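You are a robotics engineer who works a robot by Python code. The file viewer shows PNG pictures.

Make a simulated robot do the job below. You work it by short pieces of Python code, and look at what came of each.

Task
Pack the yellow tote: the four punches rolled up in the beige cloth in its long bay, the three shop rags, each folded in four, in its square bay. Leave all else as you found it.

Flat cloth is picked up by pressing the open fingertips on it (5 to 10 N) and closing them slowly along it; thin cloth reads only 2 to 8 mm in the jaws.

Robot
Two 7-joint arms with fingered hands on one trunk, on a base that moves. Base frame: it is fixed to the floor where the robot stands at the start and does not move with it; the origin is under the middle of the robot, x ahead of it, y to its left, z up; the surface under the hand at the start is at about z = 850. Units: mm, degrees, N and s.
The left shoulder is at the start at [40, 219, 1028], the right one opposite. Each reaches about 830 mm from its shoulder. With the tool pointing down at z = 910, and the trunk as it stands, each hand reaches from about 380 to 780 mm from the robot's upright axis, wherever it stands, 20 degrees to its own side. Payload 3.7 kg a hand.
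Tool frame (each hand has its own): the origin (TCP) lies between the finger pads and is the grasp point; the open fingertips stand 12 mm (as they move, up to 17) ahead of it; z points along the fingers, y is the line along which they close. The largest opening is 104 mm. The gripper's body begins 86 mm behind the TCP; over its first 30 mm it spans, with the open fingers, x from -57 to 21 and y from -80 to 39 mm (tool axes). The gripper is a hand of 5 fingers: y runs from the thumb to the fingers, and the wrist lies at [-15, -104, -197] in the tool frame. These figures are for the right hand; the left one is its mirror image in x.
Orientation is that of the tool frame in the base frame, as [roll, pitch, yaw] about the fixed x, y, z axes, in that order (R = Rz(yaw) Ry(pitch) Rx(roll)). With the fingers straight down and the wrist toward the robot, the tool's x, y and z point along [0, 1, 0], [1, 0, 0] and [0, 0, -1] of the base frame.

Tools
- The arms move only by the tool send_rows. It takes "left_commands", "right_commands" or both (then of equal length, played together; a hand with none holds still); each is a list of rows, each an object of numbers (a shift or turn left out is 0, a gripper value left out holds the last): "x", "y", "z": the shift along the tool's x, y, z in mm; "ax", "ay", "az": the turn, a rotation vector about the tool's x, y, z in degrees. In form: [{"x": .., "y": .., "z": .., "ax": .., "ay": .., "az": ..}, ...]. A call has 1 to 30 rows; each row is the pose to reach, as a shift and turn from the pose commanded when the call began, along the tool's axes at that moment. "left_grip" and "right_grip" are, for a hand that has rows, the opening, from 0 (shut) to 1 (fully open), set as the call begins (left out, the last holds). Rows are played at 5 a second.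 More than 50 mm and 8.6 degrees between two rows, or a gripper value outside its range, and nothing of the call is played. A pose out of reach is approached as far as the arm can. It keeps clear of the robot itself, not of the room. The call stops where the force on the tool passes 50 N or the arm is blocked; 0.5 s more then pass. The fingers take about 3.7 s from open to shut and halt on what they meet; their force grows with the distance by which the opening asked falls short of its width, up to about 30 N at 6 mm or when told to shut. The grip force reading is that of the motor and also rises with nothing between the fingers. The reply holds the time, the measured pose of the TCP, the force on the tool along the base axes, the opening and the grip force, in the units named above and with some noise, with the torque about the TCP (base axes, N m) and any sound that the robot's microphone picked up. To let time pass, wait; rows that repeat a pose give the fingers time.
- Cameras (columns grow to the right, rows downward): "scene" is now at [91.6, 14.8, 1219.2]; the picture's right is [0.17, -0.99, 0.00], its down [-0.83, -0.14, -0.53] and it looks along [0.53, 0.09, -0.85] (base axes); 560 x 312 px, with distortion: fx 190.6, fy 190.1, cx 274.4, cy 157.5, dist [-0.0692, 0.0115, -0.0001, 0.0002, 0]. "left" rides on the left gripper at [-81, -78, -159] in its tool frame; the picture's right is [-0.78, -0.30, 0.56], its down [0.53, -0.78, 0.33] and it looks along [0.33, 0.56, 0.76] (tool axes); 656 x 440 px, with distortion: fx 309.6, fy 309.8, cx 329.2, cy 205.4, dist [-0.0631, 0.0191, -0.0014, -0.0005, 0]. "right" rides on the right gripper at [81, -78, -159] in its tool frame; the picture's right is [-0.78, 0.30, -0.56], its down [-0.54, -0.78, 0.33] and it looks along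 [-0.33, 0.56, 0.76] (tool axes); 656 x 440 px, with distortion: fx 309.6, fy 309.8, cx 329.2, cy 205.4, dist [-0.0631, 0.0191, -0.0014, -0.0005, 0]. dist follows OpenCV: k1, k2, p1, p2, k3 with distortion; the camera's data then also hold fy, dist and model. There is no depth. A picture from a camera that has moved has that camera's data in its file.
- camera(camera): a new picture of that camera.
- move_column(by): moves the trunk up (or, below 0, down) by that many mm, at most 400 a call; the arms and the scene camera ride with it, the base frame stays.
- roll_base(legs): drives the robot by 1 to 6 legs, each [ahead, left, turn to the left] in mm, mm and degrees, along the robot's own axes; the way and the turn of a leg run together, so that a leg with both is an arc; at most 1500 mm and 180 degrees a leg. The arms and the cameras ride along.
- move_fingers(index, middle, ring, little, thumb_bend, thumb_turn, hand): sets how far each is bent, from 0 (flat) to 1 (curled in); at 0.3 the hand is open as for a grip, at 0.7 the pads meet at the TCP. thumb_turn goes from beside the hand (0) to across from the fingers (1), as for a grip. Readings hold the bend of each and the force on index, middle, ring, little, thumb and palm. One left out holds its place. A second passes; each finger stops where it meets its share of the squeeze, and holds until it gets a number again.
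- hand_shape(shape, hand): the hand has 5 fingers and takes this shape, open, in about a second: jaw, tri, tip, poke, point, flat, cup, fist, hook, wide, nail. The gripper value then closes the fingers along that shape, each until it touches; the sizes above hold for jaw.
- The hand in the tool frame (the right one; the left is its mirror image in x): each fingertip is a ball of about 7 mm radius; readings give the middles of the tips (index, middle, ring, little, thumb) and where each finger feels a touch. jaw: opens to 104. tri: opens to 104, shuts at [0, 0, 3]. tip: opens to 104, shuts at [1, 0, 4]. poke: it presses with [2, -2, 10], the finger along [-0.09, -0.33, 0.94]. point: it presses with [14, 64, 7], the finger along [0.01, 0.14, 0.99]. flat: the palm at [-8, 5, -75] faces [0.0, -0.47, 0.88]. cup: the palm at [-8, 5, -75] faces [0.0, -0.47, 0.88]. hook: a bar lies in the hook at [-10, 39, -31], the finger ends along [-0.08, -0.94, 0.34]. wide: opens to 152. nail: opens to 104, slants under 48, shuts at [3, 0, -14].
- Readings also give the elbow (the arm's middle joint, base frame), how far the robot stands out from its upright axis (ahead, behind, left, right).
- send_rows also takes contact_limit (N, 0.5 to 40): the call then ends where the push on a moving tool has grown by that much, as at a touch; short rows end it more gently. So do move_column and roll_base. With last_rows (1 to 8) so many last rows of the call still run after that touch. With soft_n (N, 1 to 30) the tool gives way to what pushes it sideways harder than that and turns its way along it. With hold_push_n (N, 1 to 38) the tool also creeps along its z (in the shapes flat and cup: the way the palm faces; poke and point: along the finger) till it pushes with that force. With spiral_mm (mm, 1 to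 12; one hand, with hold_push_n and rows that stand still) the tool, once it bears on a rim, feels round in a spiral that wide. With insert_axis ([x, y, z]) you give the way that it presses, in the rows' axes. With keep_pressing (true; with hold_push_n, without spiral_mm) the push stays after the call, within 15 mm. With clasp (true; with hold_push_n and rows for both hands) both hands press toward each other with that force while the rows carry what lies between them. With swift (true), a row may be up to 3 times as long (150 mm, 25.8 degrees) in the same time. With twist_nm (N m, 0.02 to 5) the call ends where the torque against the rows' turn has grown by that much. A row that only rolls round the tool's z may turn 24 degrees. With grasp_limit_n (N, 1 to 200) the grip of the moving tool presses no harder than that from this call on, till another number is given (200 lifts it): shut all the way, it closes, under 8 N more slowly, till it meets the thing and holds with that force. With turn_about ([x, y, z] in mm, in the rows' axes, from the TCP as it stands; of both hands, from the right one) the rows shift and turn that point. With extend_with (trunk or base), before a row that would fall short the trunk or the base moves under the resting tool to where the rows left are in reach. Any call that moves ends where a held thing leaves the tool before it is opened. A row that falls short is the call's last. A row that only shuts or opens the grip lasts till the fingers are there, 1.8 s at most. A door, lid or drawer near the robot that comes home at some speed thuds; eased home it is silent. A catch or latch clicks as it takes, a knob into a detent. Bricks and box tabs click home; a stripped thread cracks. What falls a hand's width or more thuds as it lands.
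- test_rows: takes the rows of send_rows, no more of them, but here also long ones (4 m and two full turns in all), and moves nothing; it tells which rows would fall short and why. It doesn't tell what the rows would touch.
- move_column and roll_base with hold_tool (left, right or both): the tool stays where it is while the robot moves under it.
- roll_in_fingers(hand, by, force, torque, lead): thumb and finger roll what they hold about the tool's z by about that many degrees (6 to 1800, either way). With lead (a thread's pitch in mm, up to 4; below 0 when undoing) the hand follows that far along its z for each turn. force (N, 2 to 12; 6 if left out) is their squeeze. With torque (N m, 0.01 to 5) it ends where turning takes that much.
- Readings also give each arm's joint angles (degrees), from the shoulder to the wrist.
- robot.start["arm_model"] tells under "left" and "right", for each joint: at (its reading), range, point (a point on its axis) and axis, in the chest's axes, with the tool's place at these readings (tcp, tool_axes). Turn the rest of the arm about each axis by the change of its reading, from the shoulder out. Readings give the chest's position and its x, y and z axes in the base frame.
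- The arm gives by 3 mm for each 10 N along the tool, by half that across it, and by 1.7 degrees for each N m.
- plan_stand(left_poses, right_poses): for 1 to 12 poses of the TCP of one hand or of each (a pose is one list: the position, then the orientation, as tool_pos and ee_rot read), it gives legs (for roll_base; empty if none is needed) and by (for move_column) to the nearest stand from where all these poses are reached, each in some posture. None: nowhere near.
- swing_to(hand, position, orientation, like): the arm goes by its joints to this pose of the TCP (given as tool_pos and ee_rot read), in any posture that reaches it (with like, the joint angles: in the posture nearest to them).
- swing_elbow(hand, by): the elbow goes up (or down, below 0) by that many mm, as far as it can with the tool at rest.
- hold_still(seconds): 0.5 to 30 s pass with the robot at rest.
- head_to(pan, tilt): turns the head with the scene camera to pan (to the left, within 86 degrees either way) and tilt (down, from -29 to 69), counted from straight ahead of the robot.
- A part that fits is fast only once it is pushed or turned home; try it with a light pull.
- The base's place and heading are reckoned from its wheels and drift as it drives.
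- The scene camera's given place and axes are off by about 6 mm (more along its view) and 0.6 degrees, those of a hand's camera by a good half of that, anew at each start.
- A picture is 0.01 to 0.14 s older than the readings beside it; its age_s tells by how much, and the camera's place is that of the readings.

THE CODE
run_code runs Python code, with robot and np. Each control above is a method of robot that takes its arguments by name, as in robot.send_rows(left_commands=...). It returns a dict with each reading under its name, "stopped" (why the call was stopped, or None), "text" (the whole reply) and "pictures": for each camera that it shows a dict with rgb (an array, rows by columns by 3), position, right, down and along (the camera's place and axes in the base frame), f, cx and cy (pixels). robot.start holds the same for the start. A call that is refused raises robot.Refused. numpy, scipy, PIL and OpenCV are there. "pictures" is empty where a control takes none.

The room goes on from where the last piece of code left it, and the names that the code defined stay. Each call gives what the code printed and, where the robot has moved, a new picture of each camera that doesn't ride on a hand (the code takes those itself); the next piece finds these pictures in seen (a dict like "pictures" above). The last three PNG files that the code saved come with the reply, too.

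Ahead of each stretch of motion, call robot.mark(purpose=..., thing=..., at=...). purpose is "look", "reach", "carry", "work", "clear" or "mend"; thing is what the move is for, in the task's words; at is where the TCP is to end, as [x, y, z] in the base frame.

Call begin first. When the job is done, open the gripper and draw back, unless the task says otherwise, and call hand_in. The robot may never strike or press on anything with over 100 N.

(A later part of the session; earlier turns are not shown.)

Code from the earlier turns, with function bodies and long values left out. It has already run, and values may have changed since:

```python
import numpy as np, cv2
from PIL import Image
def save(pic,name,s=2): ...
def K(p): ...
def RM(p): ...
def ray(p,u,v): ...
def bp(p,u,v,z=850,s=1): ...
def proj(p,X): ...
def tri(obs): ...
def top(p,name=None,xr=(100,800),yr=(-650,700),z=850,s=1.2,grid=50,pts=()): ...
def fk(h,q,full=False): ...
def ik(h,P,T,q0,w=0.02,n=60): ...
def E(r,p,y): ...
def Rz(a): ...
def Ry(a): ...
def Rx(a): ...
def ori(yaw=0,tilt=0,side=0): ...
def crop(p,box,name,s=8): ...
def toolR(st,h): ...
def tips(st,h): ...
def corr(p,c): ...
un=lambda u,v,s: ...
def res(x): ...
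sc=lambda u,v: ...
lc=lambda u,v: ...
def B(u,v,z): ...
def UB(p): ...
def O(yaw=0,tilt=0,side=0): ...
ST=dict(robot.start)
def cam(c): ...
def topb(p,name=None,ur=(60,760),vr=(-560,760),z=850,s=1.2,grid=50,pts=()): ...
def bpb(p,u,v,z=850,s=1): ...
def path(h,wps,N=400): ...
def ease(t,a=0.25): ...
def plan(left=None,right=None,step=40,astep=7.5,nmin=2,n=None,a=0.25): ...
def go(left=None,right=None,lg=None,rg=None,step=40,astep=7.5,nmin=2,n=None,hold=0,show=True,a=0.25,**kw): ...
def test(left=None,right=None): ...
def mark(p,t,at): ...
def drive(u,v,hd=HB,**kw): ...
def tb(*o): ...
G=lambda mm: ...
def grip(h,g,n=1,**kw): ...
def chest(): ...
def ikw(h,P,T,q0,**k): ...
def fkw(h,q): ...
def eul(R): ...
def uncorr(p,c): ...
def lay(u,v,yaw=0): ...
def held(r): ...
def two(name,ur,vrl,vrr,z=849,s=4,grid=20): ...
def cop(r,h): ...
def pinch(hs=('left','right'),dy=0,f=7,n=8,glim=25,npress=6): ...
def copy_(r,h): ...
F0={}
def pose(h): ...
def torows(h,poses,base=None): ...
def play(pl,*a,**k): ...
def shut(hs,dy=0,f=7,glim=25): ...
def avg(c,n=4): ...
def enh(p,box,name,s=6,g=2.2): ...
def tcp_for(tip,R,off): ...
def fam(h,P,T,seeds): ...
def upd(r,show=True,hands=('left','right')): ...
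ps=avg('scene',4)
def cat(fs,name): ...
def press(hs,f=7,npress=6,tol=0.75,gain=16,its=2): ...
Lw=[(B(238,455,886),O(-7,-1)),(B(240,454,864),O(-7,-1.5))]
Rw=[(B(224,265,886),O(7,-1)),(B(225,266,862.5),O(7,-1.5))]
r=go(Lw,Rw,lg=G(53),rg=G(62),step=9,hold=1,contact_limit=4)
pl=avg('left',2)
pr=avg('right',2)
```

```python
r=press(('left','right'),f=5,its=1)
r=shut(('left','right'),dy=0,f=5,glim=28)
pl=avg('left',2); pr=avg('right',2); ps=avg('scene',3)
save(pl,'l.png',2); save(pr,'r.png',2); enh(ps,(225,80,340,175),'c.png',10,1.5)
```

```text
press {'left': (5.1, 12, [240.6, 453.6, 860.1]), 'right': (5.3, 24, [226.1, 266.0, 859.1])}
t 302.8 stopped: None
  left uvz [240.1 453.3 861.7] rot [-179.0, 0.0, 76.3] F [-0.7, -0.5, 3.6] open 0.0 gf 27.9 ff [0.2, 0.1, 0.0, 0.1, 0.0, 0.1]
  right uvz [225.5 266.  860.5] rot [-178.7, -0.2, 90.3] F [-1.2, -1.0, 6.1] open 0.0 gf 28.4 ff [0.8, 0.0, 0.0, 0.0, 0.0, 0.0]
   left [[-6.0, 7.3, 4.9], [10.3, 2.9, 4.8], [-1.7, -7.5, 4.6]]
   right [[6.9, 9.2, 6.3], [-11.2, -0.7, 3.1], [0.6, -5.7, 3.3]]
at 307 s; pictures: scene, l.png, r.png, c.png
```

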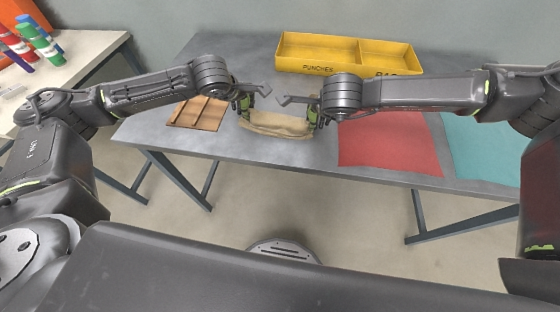

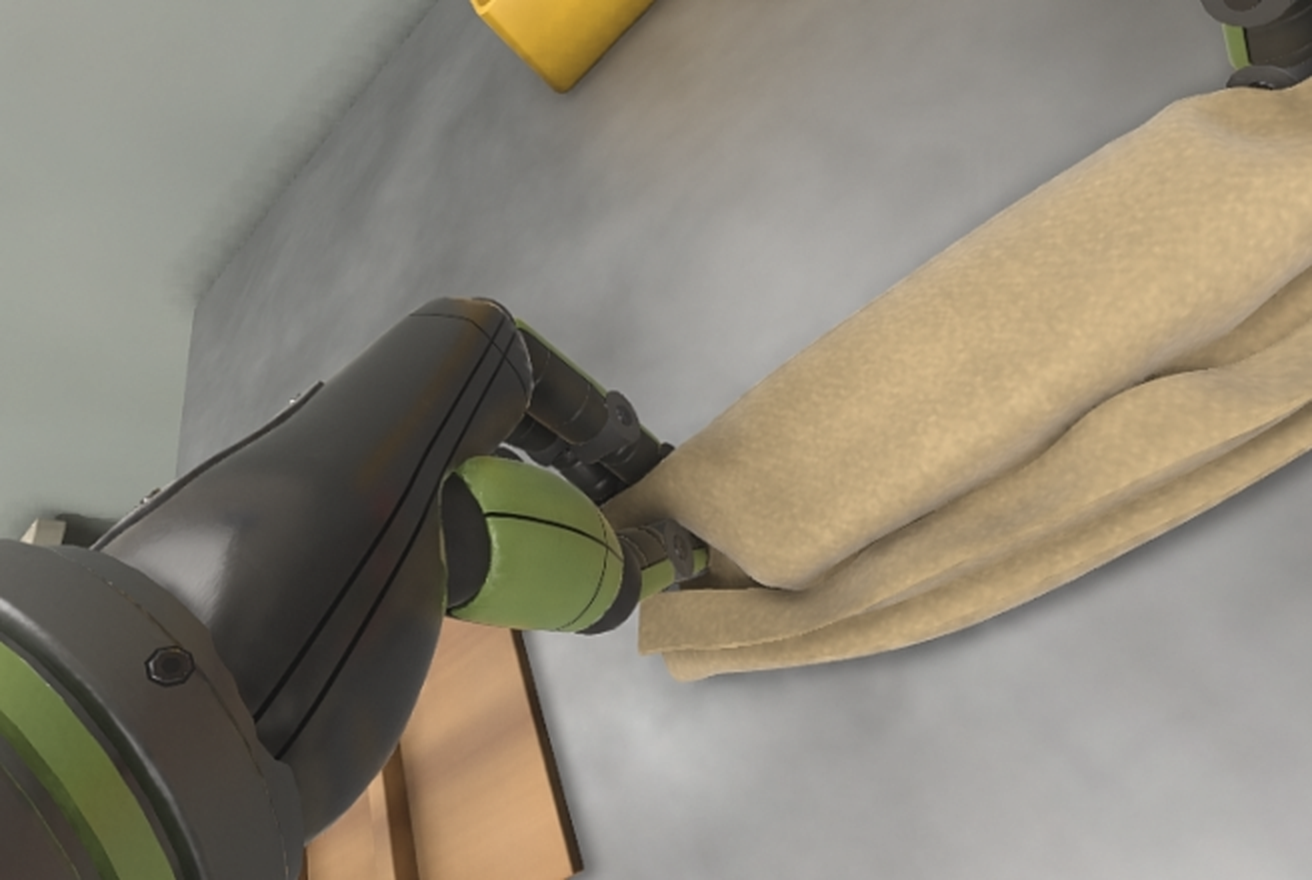

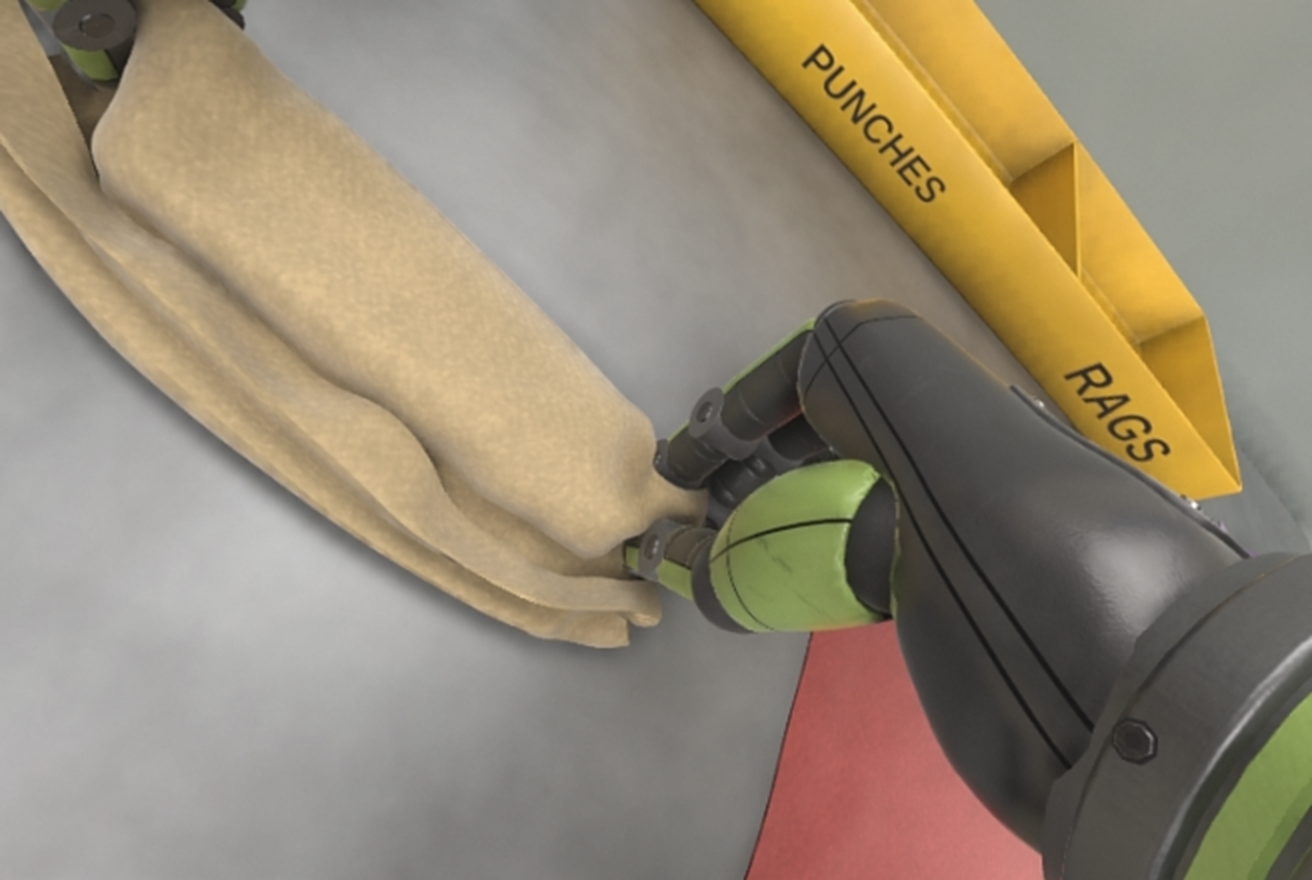

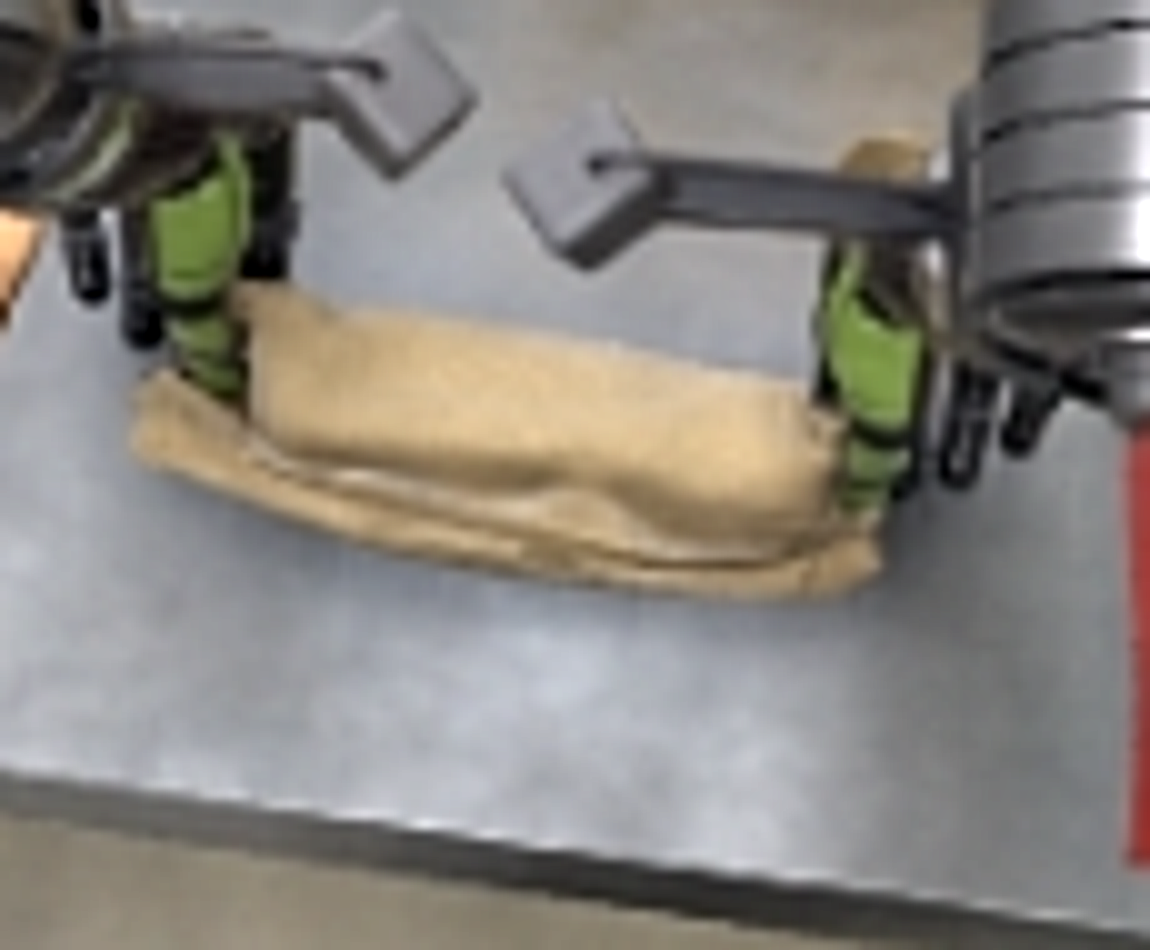

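```python
mark('carry','roll of punches in the beige cloth',B(238,453,888))
r=go([(B(239,453,887),O(-7,-1))],[(B(227,266,885),O(7,-1))],n=7,hold=3)
print(r.get('left_mean force'),r.get('right_mean force'))
for h in ('left','right'): print(h,[r[h+'_fingertips'][i] for i in (0,1,4)])
pl=avg('left',2); pr=avg('right',2); ps=avg('scene',3)
save(pl,'l.png',2); save(pr,'r.png',2); enh(ps,(225,80,340,175),'c.png',10,1.5)
```

```text
t 309.9 stopped: None
  left uvz [239.6 453.5 887.6] rot [-178.8, -0.3, 76.3] F [-0.4, -1.4, -3.1] open 0.0 gf 28.3 ff [0.1, 0.0, 0.1, 0.0, 0.1, 0.1]
  right uvz [226.7 265.5 885.6] rot [-178.9, -0.1, 90.2] F [0.1, 0.6, -1.9] open 0.0 gf 27.9 ff [0.0, 0.1, 0.0, 0.0, 0.0, 0.0]
[-0.43, -1.34, -3.05] [0.15, 0.62, -2.0]
left [[-6.0, 7.3, 4.9], [10.3, 2.9, 4.8], [-1.7, -7.5, 4.6]]
right [[6.8, 10.3, 6.1], [-11.1, -2.3, 2.4], [0.9, -4.8, 2.3]]
at 310 s; pictures: scene, l.png, r.png, c.png
```

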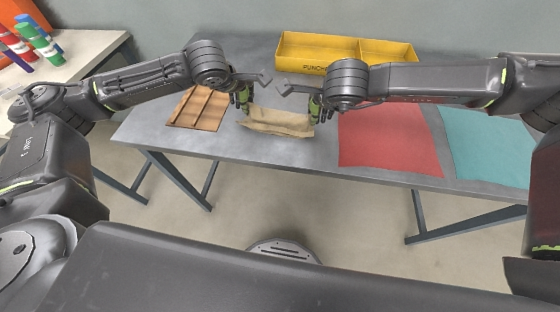

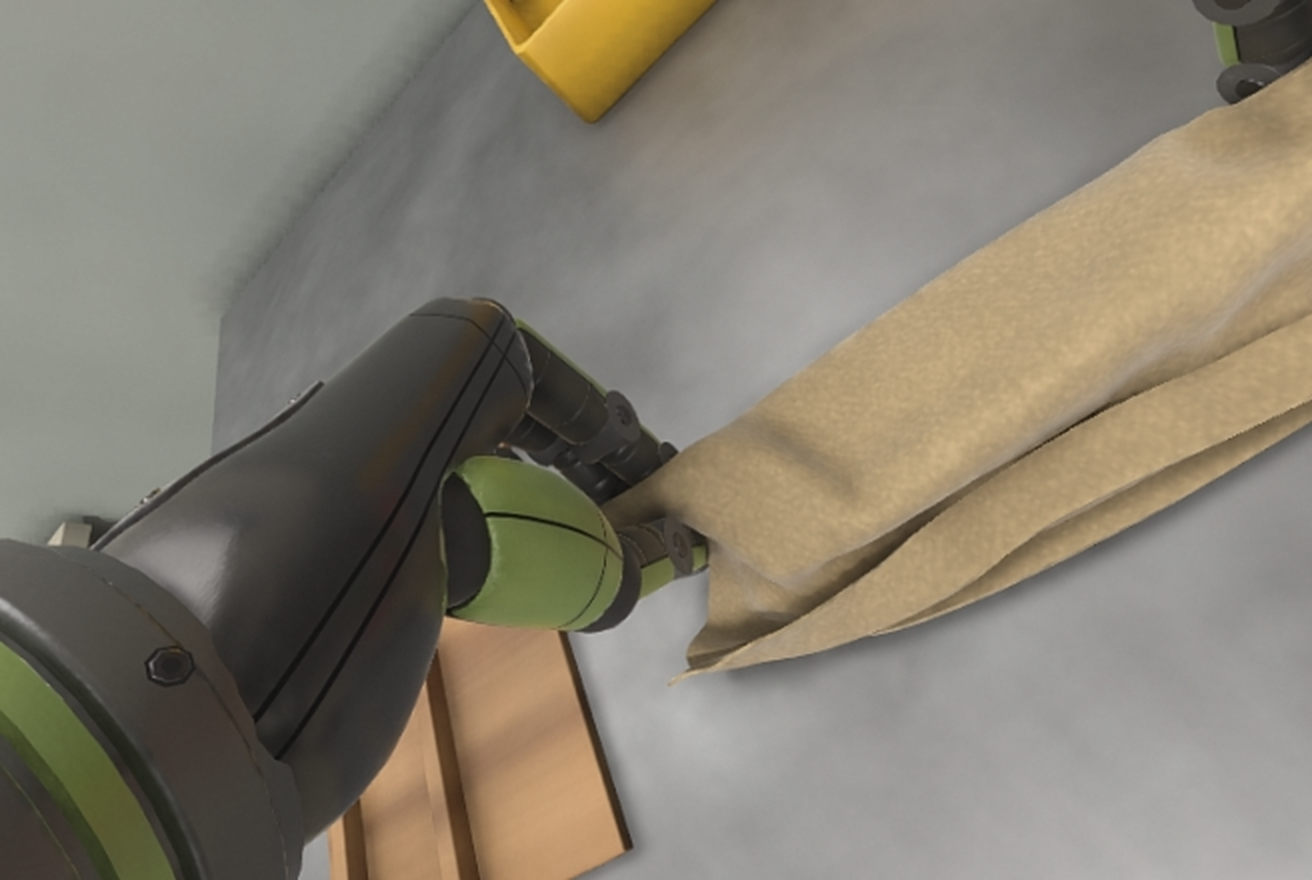

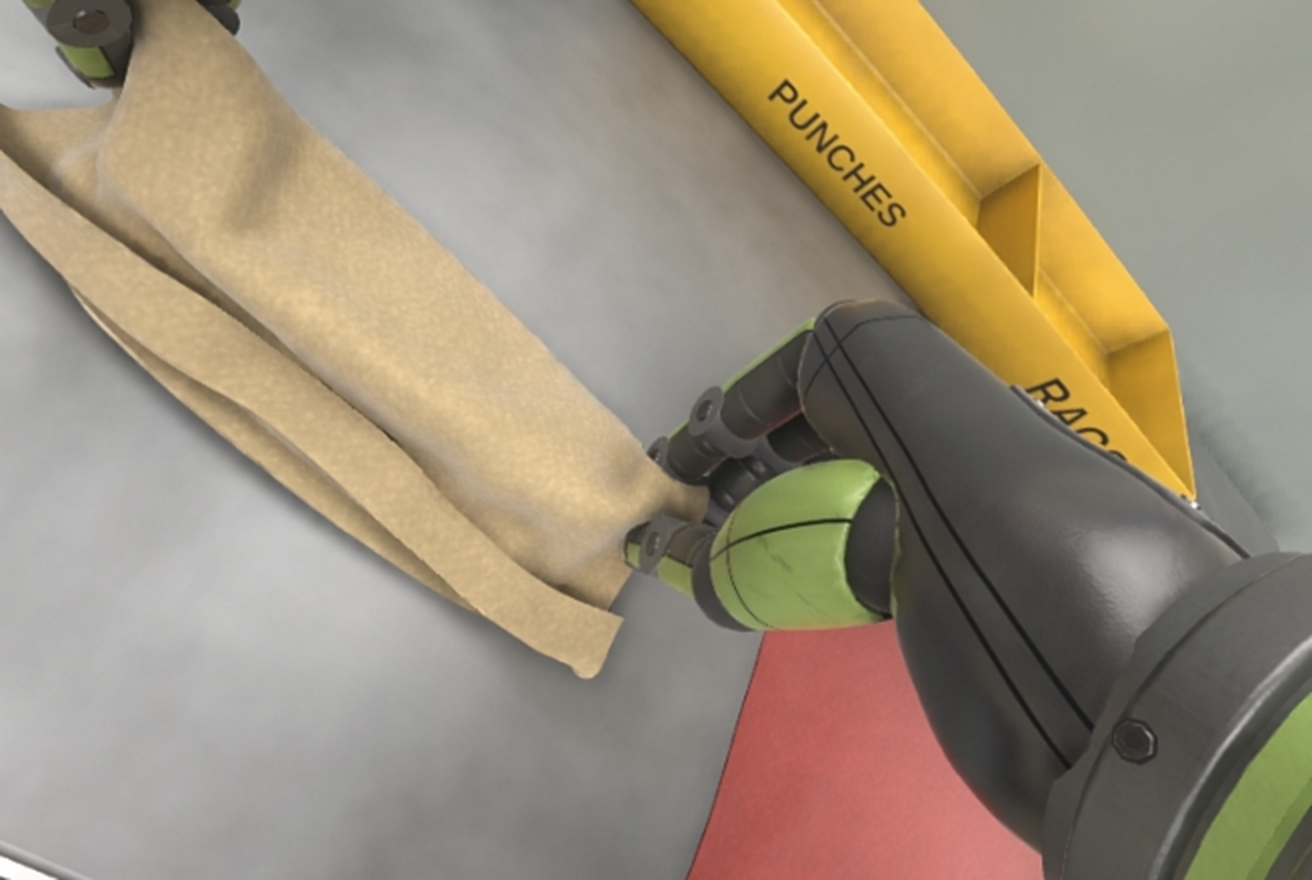

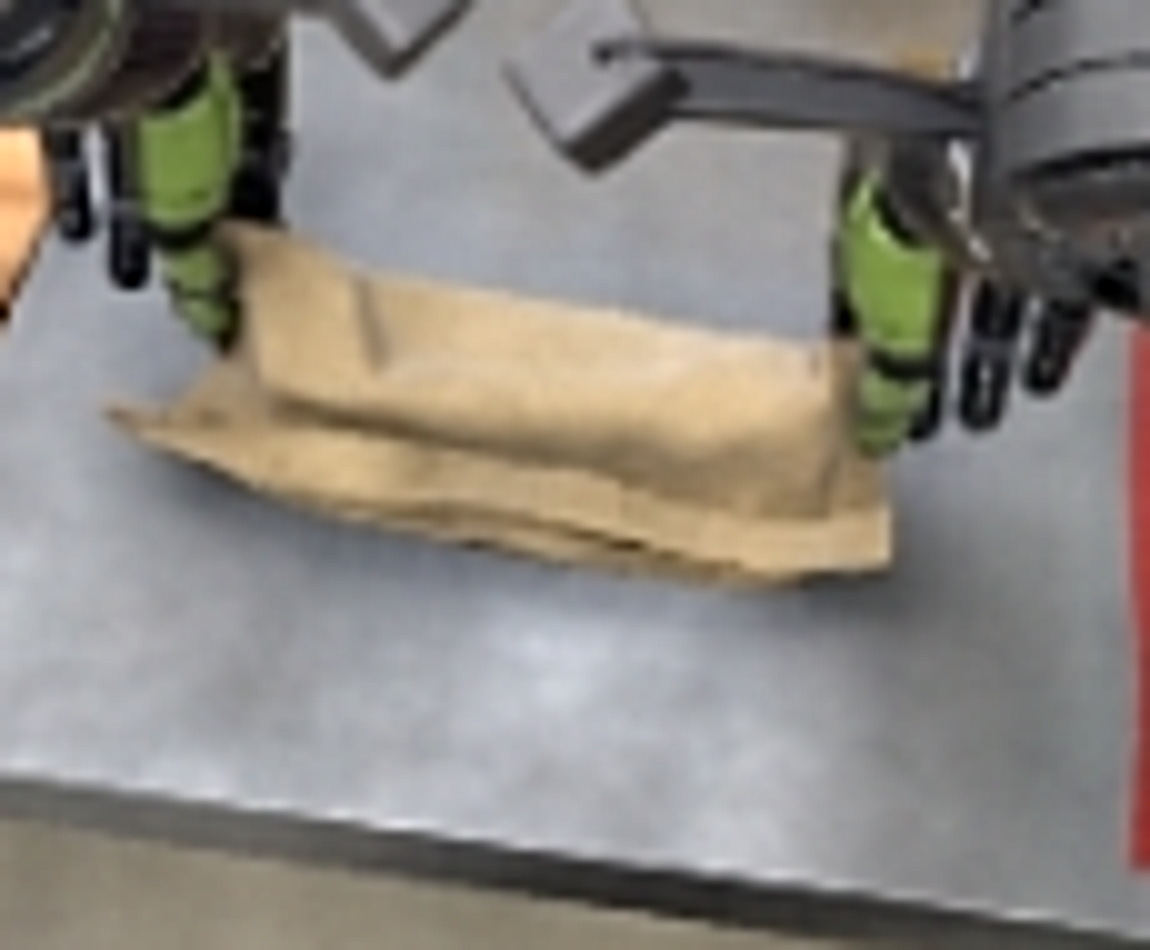

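```python
mark('carry','roll of punches in the beige cloth',B(262,453,985))
Lw=[(B(246,453.5,940),O(-7,-1)),(B(262,453.5,985),O(-7,-1))]
Rw=[(B(240,265.5,938),O(7,-1)),(B(264,265.5,983),O(7,-1))]
r=go(Lw,Rw,step=14,hold=2)
print(r.get('left_mean force'),r.get('right_mean force'))
for h in ('left','right'): print(h,[r[h+'_fingertips'][i] for i in (0,1,4)])
pl=avg('left',2); pr=avg('right',2); ps=avg('scene',3)
save(pl,'l.png',2); save(pr,'r.png',2); enh(ps,(215,60,345,165),'c.png',9,1.5)
```

```text
t 312.4 stopped: None
  left uvz [261.6 454.  985.5] rot [-179.1, 0.4, 76.3] F [-0.5, -1.1, -3.1] open 0.0 gf 28.5 ff [0.1, 0.0, 0.0, 0.0, 0.0, 0.0]
  right uvz [264.  266.8 983.4] rot [-178.9, -0.1, 90.2] F [0.0, 0.4, -2.1] open 0.0 gf 27.5 ff [0.0, 0.0, 0.1, 0.0, 0.0, 0.1]
[-0.37, -1.1, -3.11] [-0.01, 0.45, -2.08]
left [[-6.0, 7.3, 4.9], [10.3, 2.9, 4.8], [-1.6, -8.4, 2.9]]
right [[6.8, 10.3, 6.1], [-11.1, -2.3, 2.4], [0.9, -4.8, 2.3]]
at 313 s; pictures: scene, l.png, r.png, c.png
```

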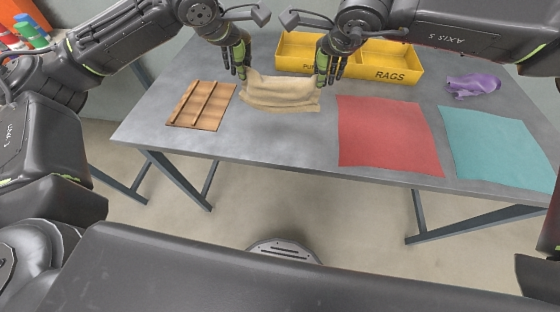

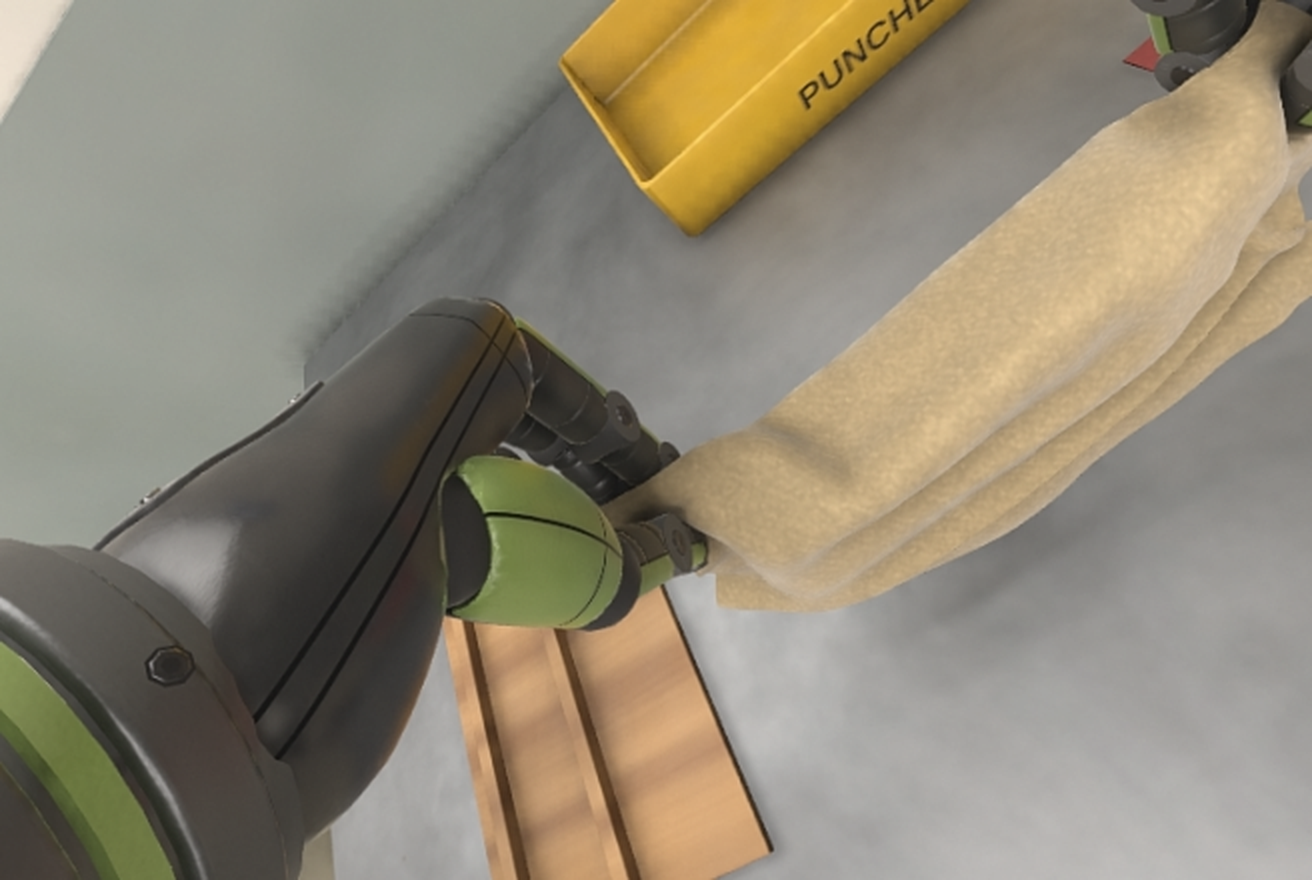

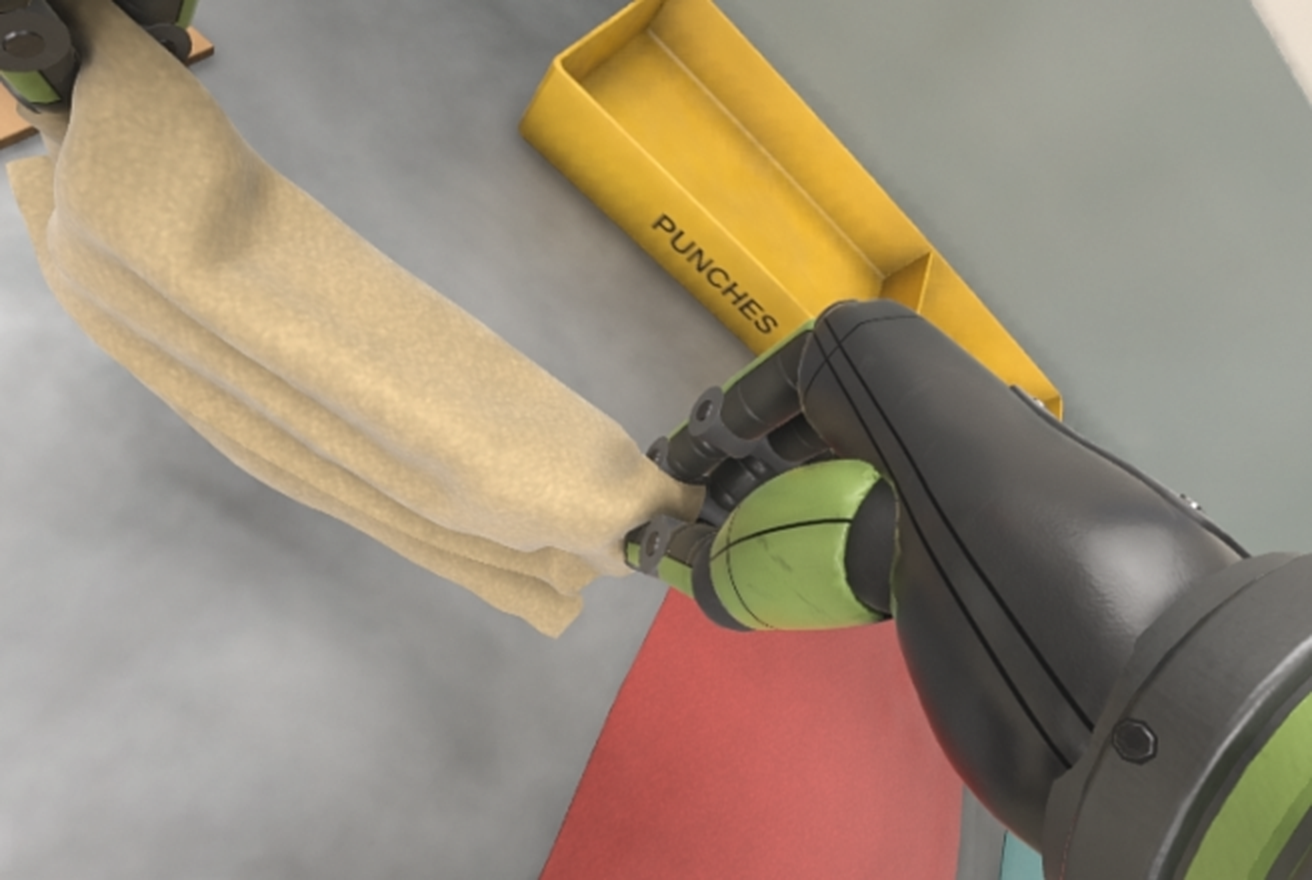

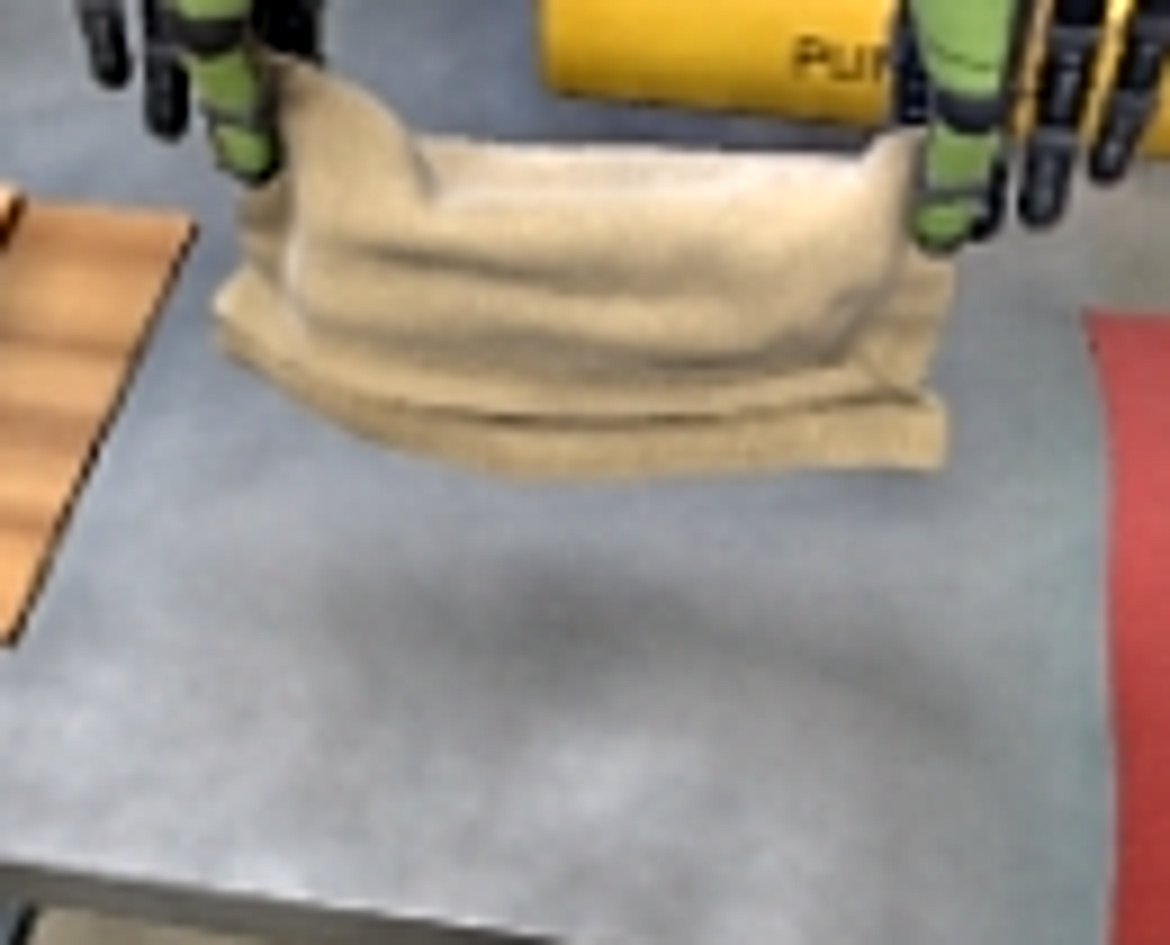

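```python
print('tail right corner',tb((pr,557,637,2),(ps,215+943/9,60+465/9,1)))
print('tail left corner',tb((pr,8,163,2),(ps,215+218/9,60+305/9,1)),tb((pr,8,163,2),(pl,718,607,2)))
mark('carry','roll of punches in the beige cloth',B(455,362,985))
r=drive(-55,200)
for h in ('left','right'): print(h,[r[h+'_fingertips'][i] for i in (0,1,4)],r[h+'_contact_force'])
pl=avg('left',2); pr=avg('right',2); ps=avg('scene',3)
save(pl,'l.png',2); save(pr,'r.png',2); save(ps,'s.png',3)
```

```text
tail right corner (array([237.5, 250.8, 908.4]), [0.8, 0.8])
tail left corner (array([252.2, 477.7, 929.9]), [0.7, 0.7]) (array([244.6, 465.6, 949.3]), [1.0, 1.0])
t 314.9 stopped: None
  left uvz [452.9 359.3 985.3] rot [-179.1, 0.4, 76.4] F [-0.1, -1.0, -2.8] open 0.0 gf 28.2 ff [0.0, 0.0, 0.1, 0.0, 0.1, 0.1]
  right uvz [456.1 171.9 983.4] rot [-179.0, 0.1, 90.4] F [0.0, 0.6, -2.0] open 0.0 gf 27.4 ff [0.1, 0.0, 0.0, 0.0, 0.1, 0.1]
base [-54.2 198.    0. ] -7.1
left [[-6.0, 7.3, 4.9], [10.3, 2.9, 4.8], [-1.6, -8.4, 2.9]] [-0.1, -1.0, -2.8]
right [[6.8, 10.3, 6.1], [-11.1, -2.3, 2.4], [0.9, -4.8, 2.3]] [0.0, 0.6, -2.0]
at 316 s; pictures: scene, l.png, r.png, s.png
```

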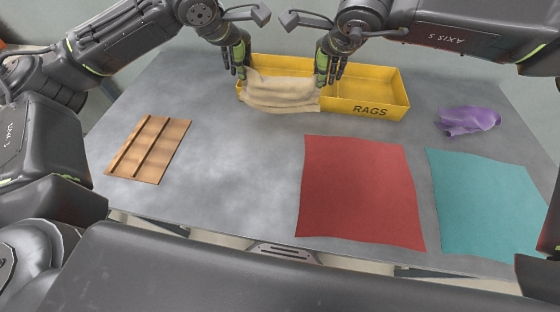

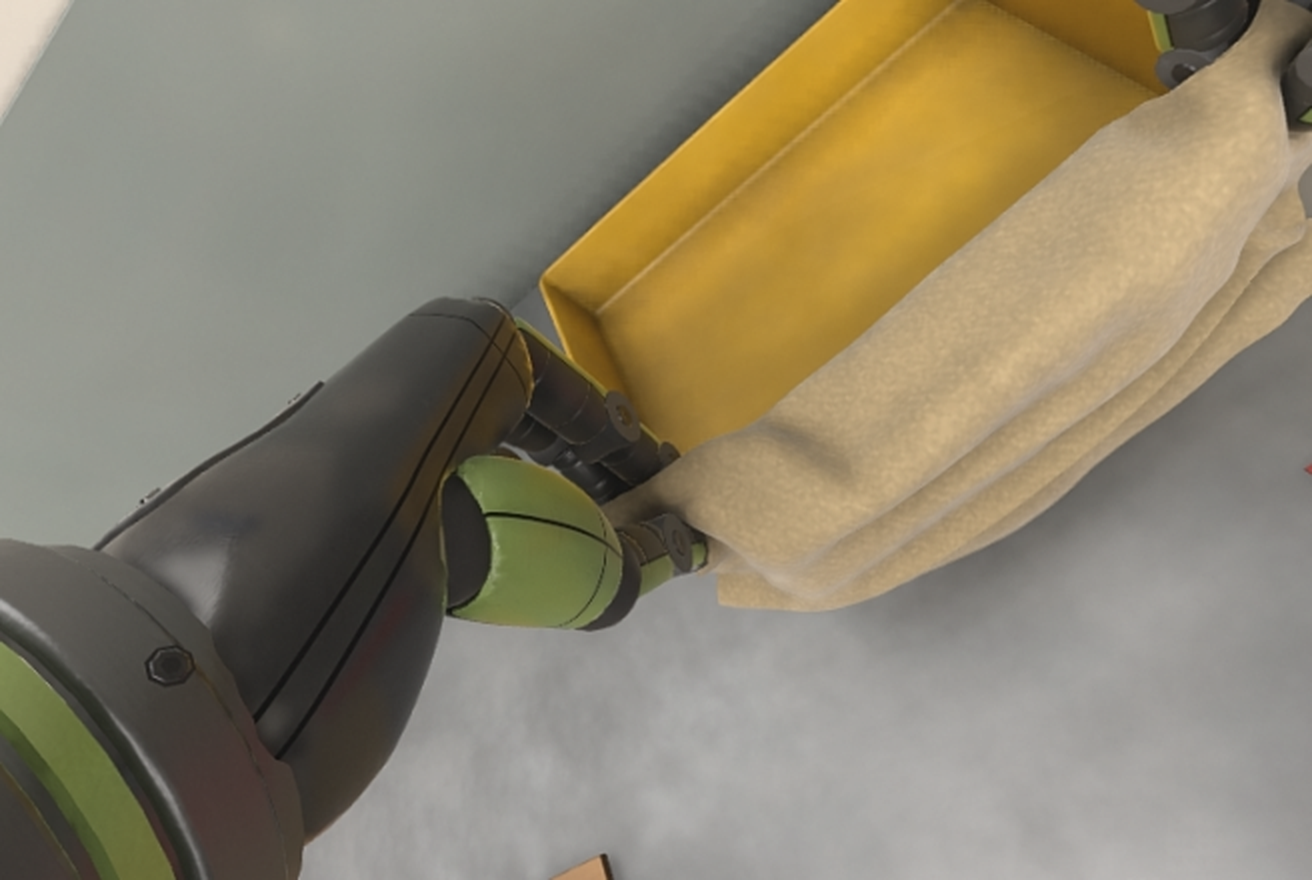

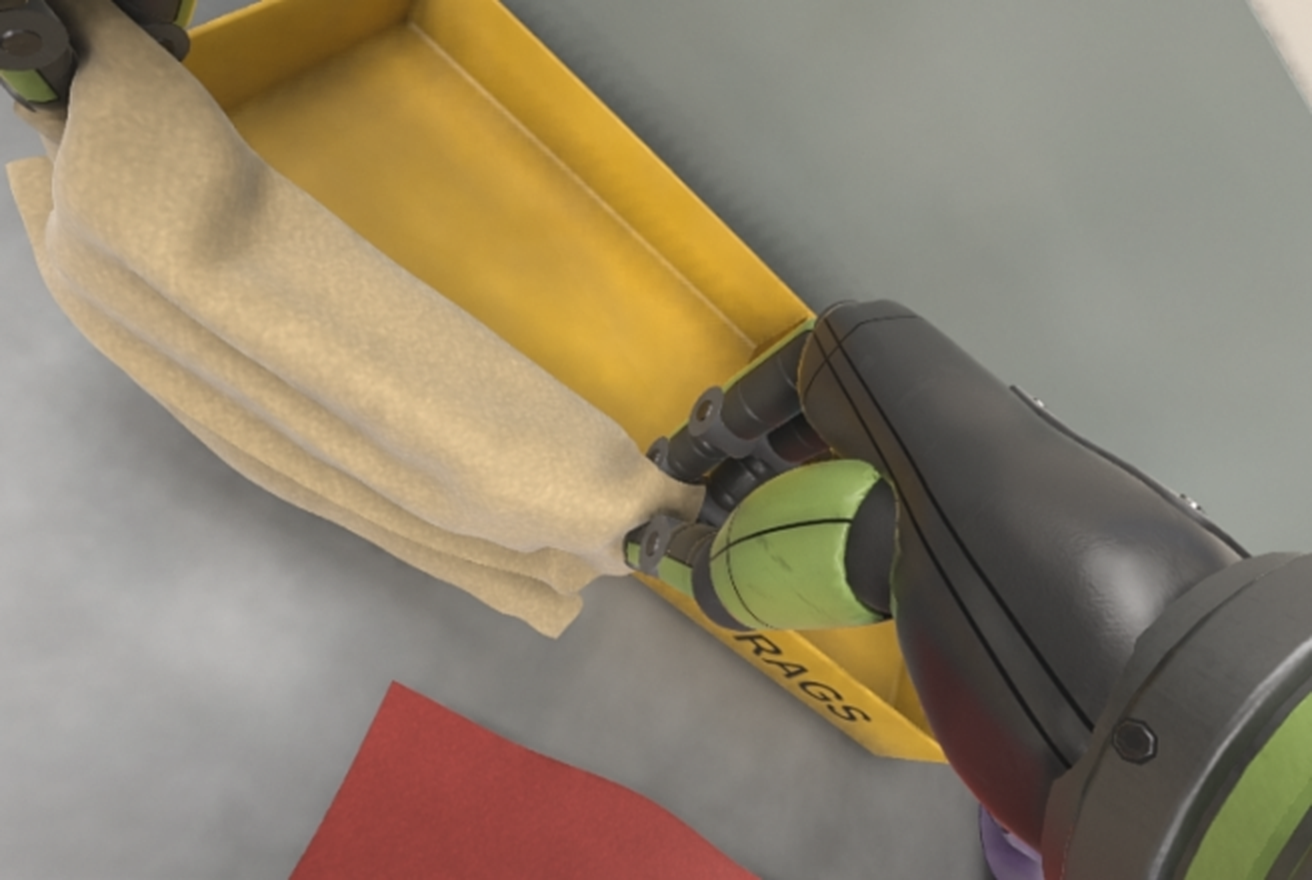

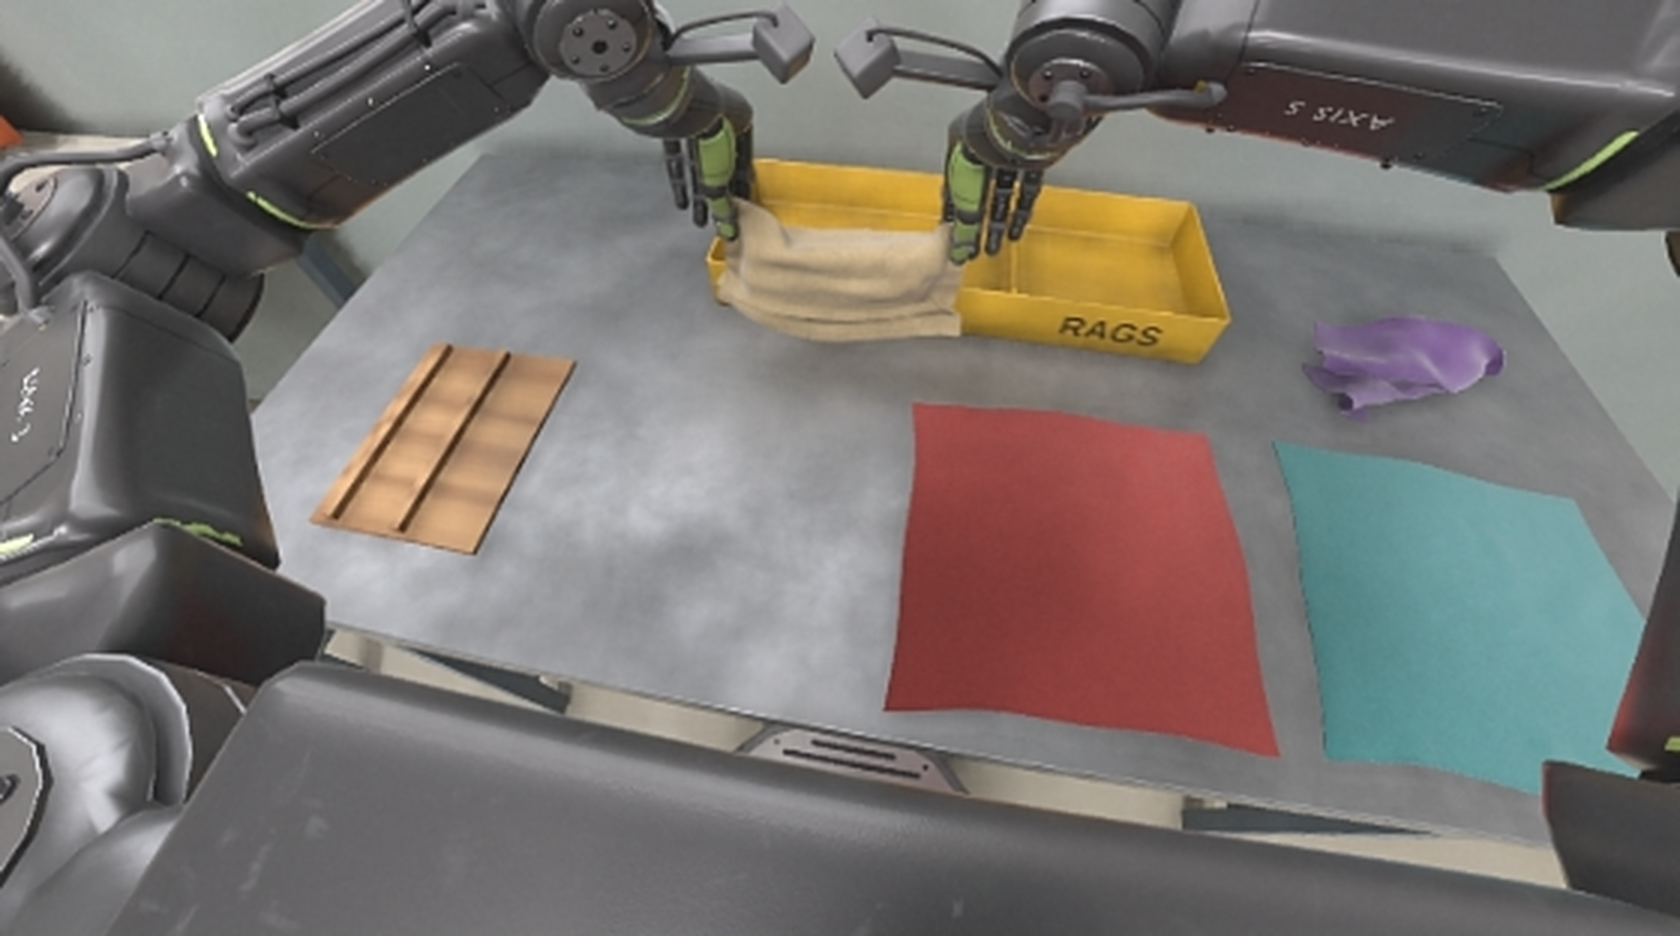

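```python
print('FL floor',tb((pl,598,314,2),(pr,412,24,2)),bpb(pl,598,314,853,2),bpb(pr,412,24,853,2))
print('divider far floor',bpb(pl,960,3,853,2),bpb(pr,755,345,853,2),tb((pl,960,3,2),(pr,755,345,2)))
print('rim FL',bpb(pl,542,280,907,2),bpb(pl,566,355,907,2),'left wall floor',bpb(pl,640,425,853,2),bpb(pr,228,110,853,2))
print('divider floor near',bpb(pl,1155,97,853,2))
print('rim div far',bpb(pr,812,316,907,2))
for p in [(1229,321),(1192,202),(708,260),(1014,292),(752,160)]: print('scene rim',bpb(ps,*p,907,3))
for p in [(1198,361),(716,300)]: print('scene foot',bpb(ps,*p,850,3))
print('scene floor',bpb(ps,1170,245,853,3))
```

```text
FL floor (array([614.3, 368.9, 920. ]), [0.0, 0.0]) [687.5 392.7 853. ] [688.  406.1 853. ]
divider far floor [673.4 101.2 853. ] [688.3 107.8 853. ] (array([607.2, 142.7, 921.6]), [3.8, 3.8])
rim FL [687.8 396.  907. ] [621.6 403.  907. ] left wall floor [588.5 403.3 853. ] [555.9 412.1 853. ]
divider floor near [540.4 100.7 853. ]
rim div far [686.7 105.4 907. ]
scene rim [ 496.1 -101.7  907. ]
scene rim [ 693.4 -103.8  907. ]
scene rim [501.4 413.6 907. ]
scene rim [499.9 105.3 907. ]
scene rim [692.4 412.7 907. ]
scene foot [ 496.7 -101.7  850. ]
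scene foot [505.3 416.  850. ]
scene floor [ 686.6 -102.8  853. ]
at 316 s; pictures: none, as the robot has not moved
```

```python
mark('carry','roll of punches in the beige cloth',B(592,348,874))
Lw=[(B(510,355,999),O(-8,0)),(B(610,351,997),O(-10,2)),(B(655,349.5,965),O(-14,2)),(B(656,349,940),O(-17,2))]
Rw=[(B(513,168,997),O(8,0)),(B(613,164.5,995),O(10,2)),(B(658,164,963),O(14,2)),(B(659,164.5,938),O(17,2))]
t=test(Lw+[(B(592,348,874),O(-20,0))],Rw+[(B(595,165,872),O(20,0))])
if 'short' not in t['text']:
    r=go(Lw,Rw,step=22)
    for h in ('left','right'): print(h,[r[h+'_fingertips'][i] for i in (0,1,3,4)],r[h+'_contact_force'])
    pl=avg('left',2); pr=avg('right',2); ps=avg('scene',3)
    save(pl,'l.png',2); save(pr,'r.png',2); enh(ps,(220,20,380,130),'c.png',8,1.4)
```

```text
every row is in reach
left fingertips at the last pose, as now bent (base frame): [[631.0, 268.0, 869.0], [636.0, 285.0, 869.0], [641.0, 302.0, 874.0], [649.0, 315.0, 886.0], [621.0, 278.0, 871.0]]
right fingertips at the last pose, as now bent (base frame): [[618.0, 103.0, 866.0], [611.0, 83.0, 870.0], [617.0, 67.0, 872.0], [622.0, 53.0, 884.0], [605.0, 94.0, 869.0]]
t 320.5 stopped: None
  left uvz [655.8 350.  940.2] rot [177.9, -0.3, 66.6] F [-0.5, -1.5, -2.8] open 0.0 gf 28.2 ff [0.0, 0.0, 0.0, 0.0, 0.1, 0.0]
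  right uvz [658.6 164.4 937.9] rot [178.1, 0.1, 100.1] F [-0.4, 0.9, -2.1] open 0.0 gf 27.9 ff [0.1, 0.0, 0.0, 0.0, 0.0, 0.0]
left [[-6.0, 7.3, 4.9], [10.3, 2.9, 4.8], [42.9, 2.4, -11.7], [-2.3, -7.2, 3.6]] [-0.5, -1.5, -2.8]
right [[6.8, 10.3, 6.1], [-10.6, -3.0, 2.1], [-43.0, 1.9, -12.2], [0.9, -4.8, 2.3]] [-0.4, 0.9, -2.1]
at 321 s; pictures: scene, l.png, r.png, c.png
```

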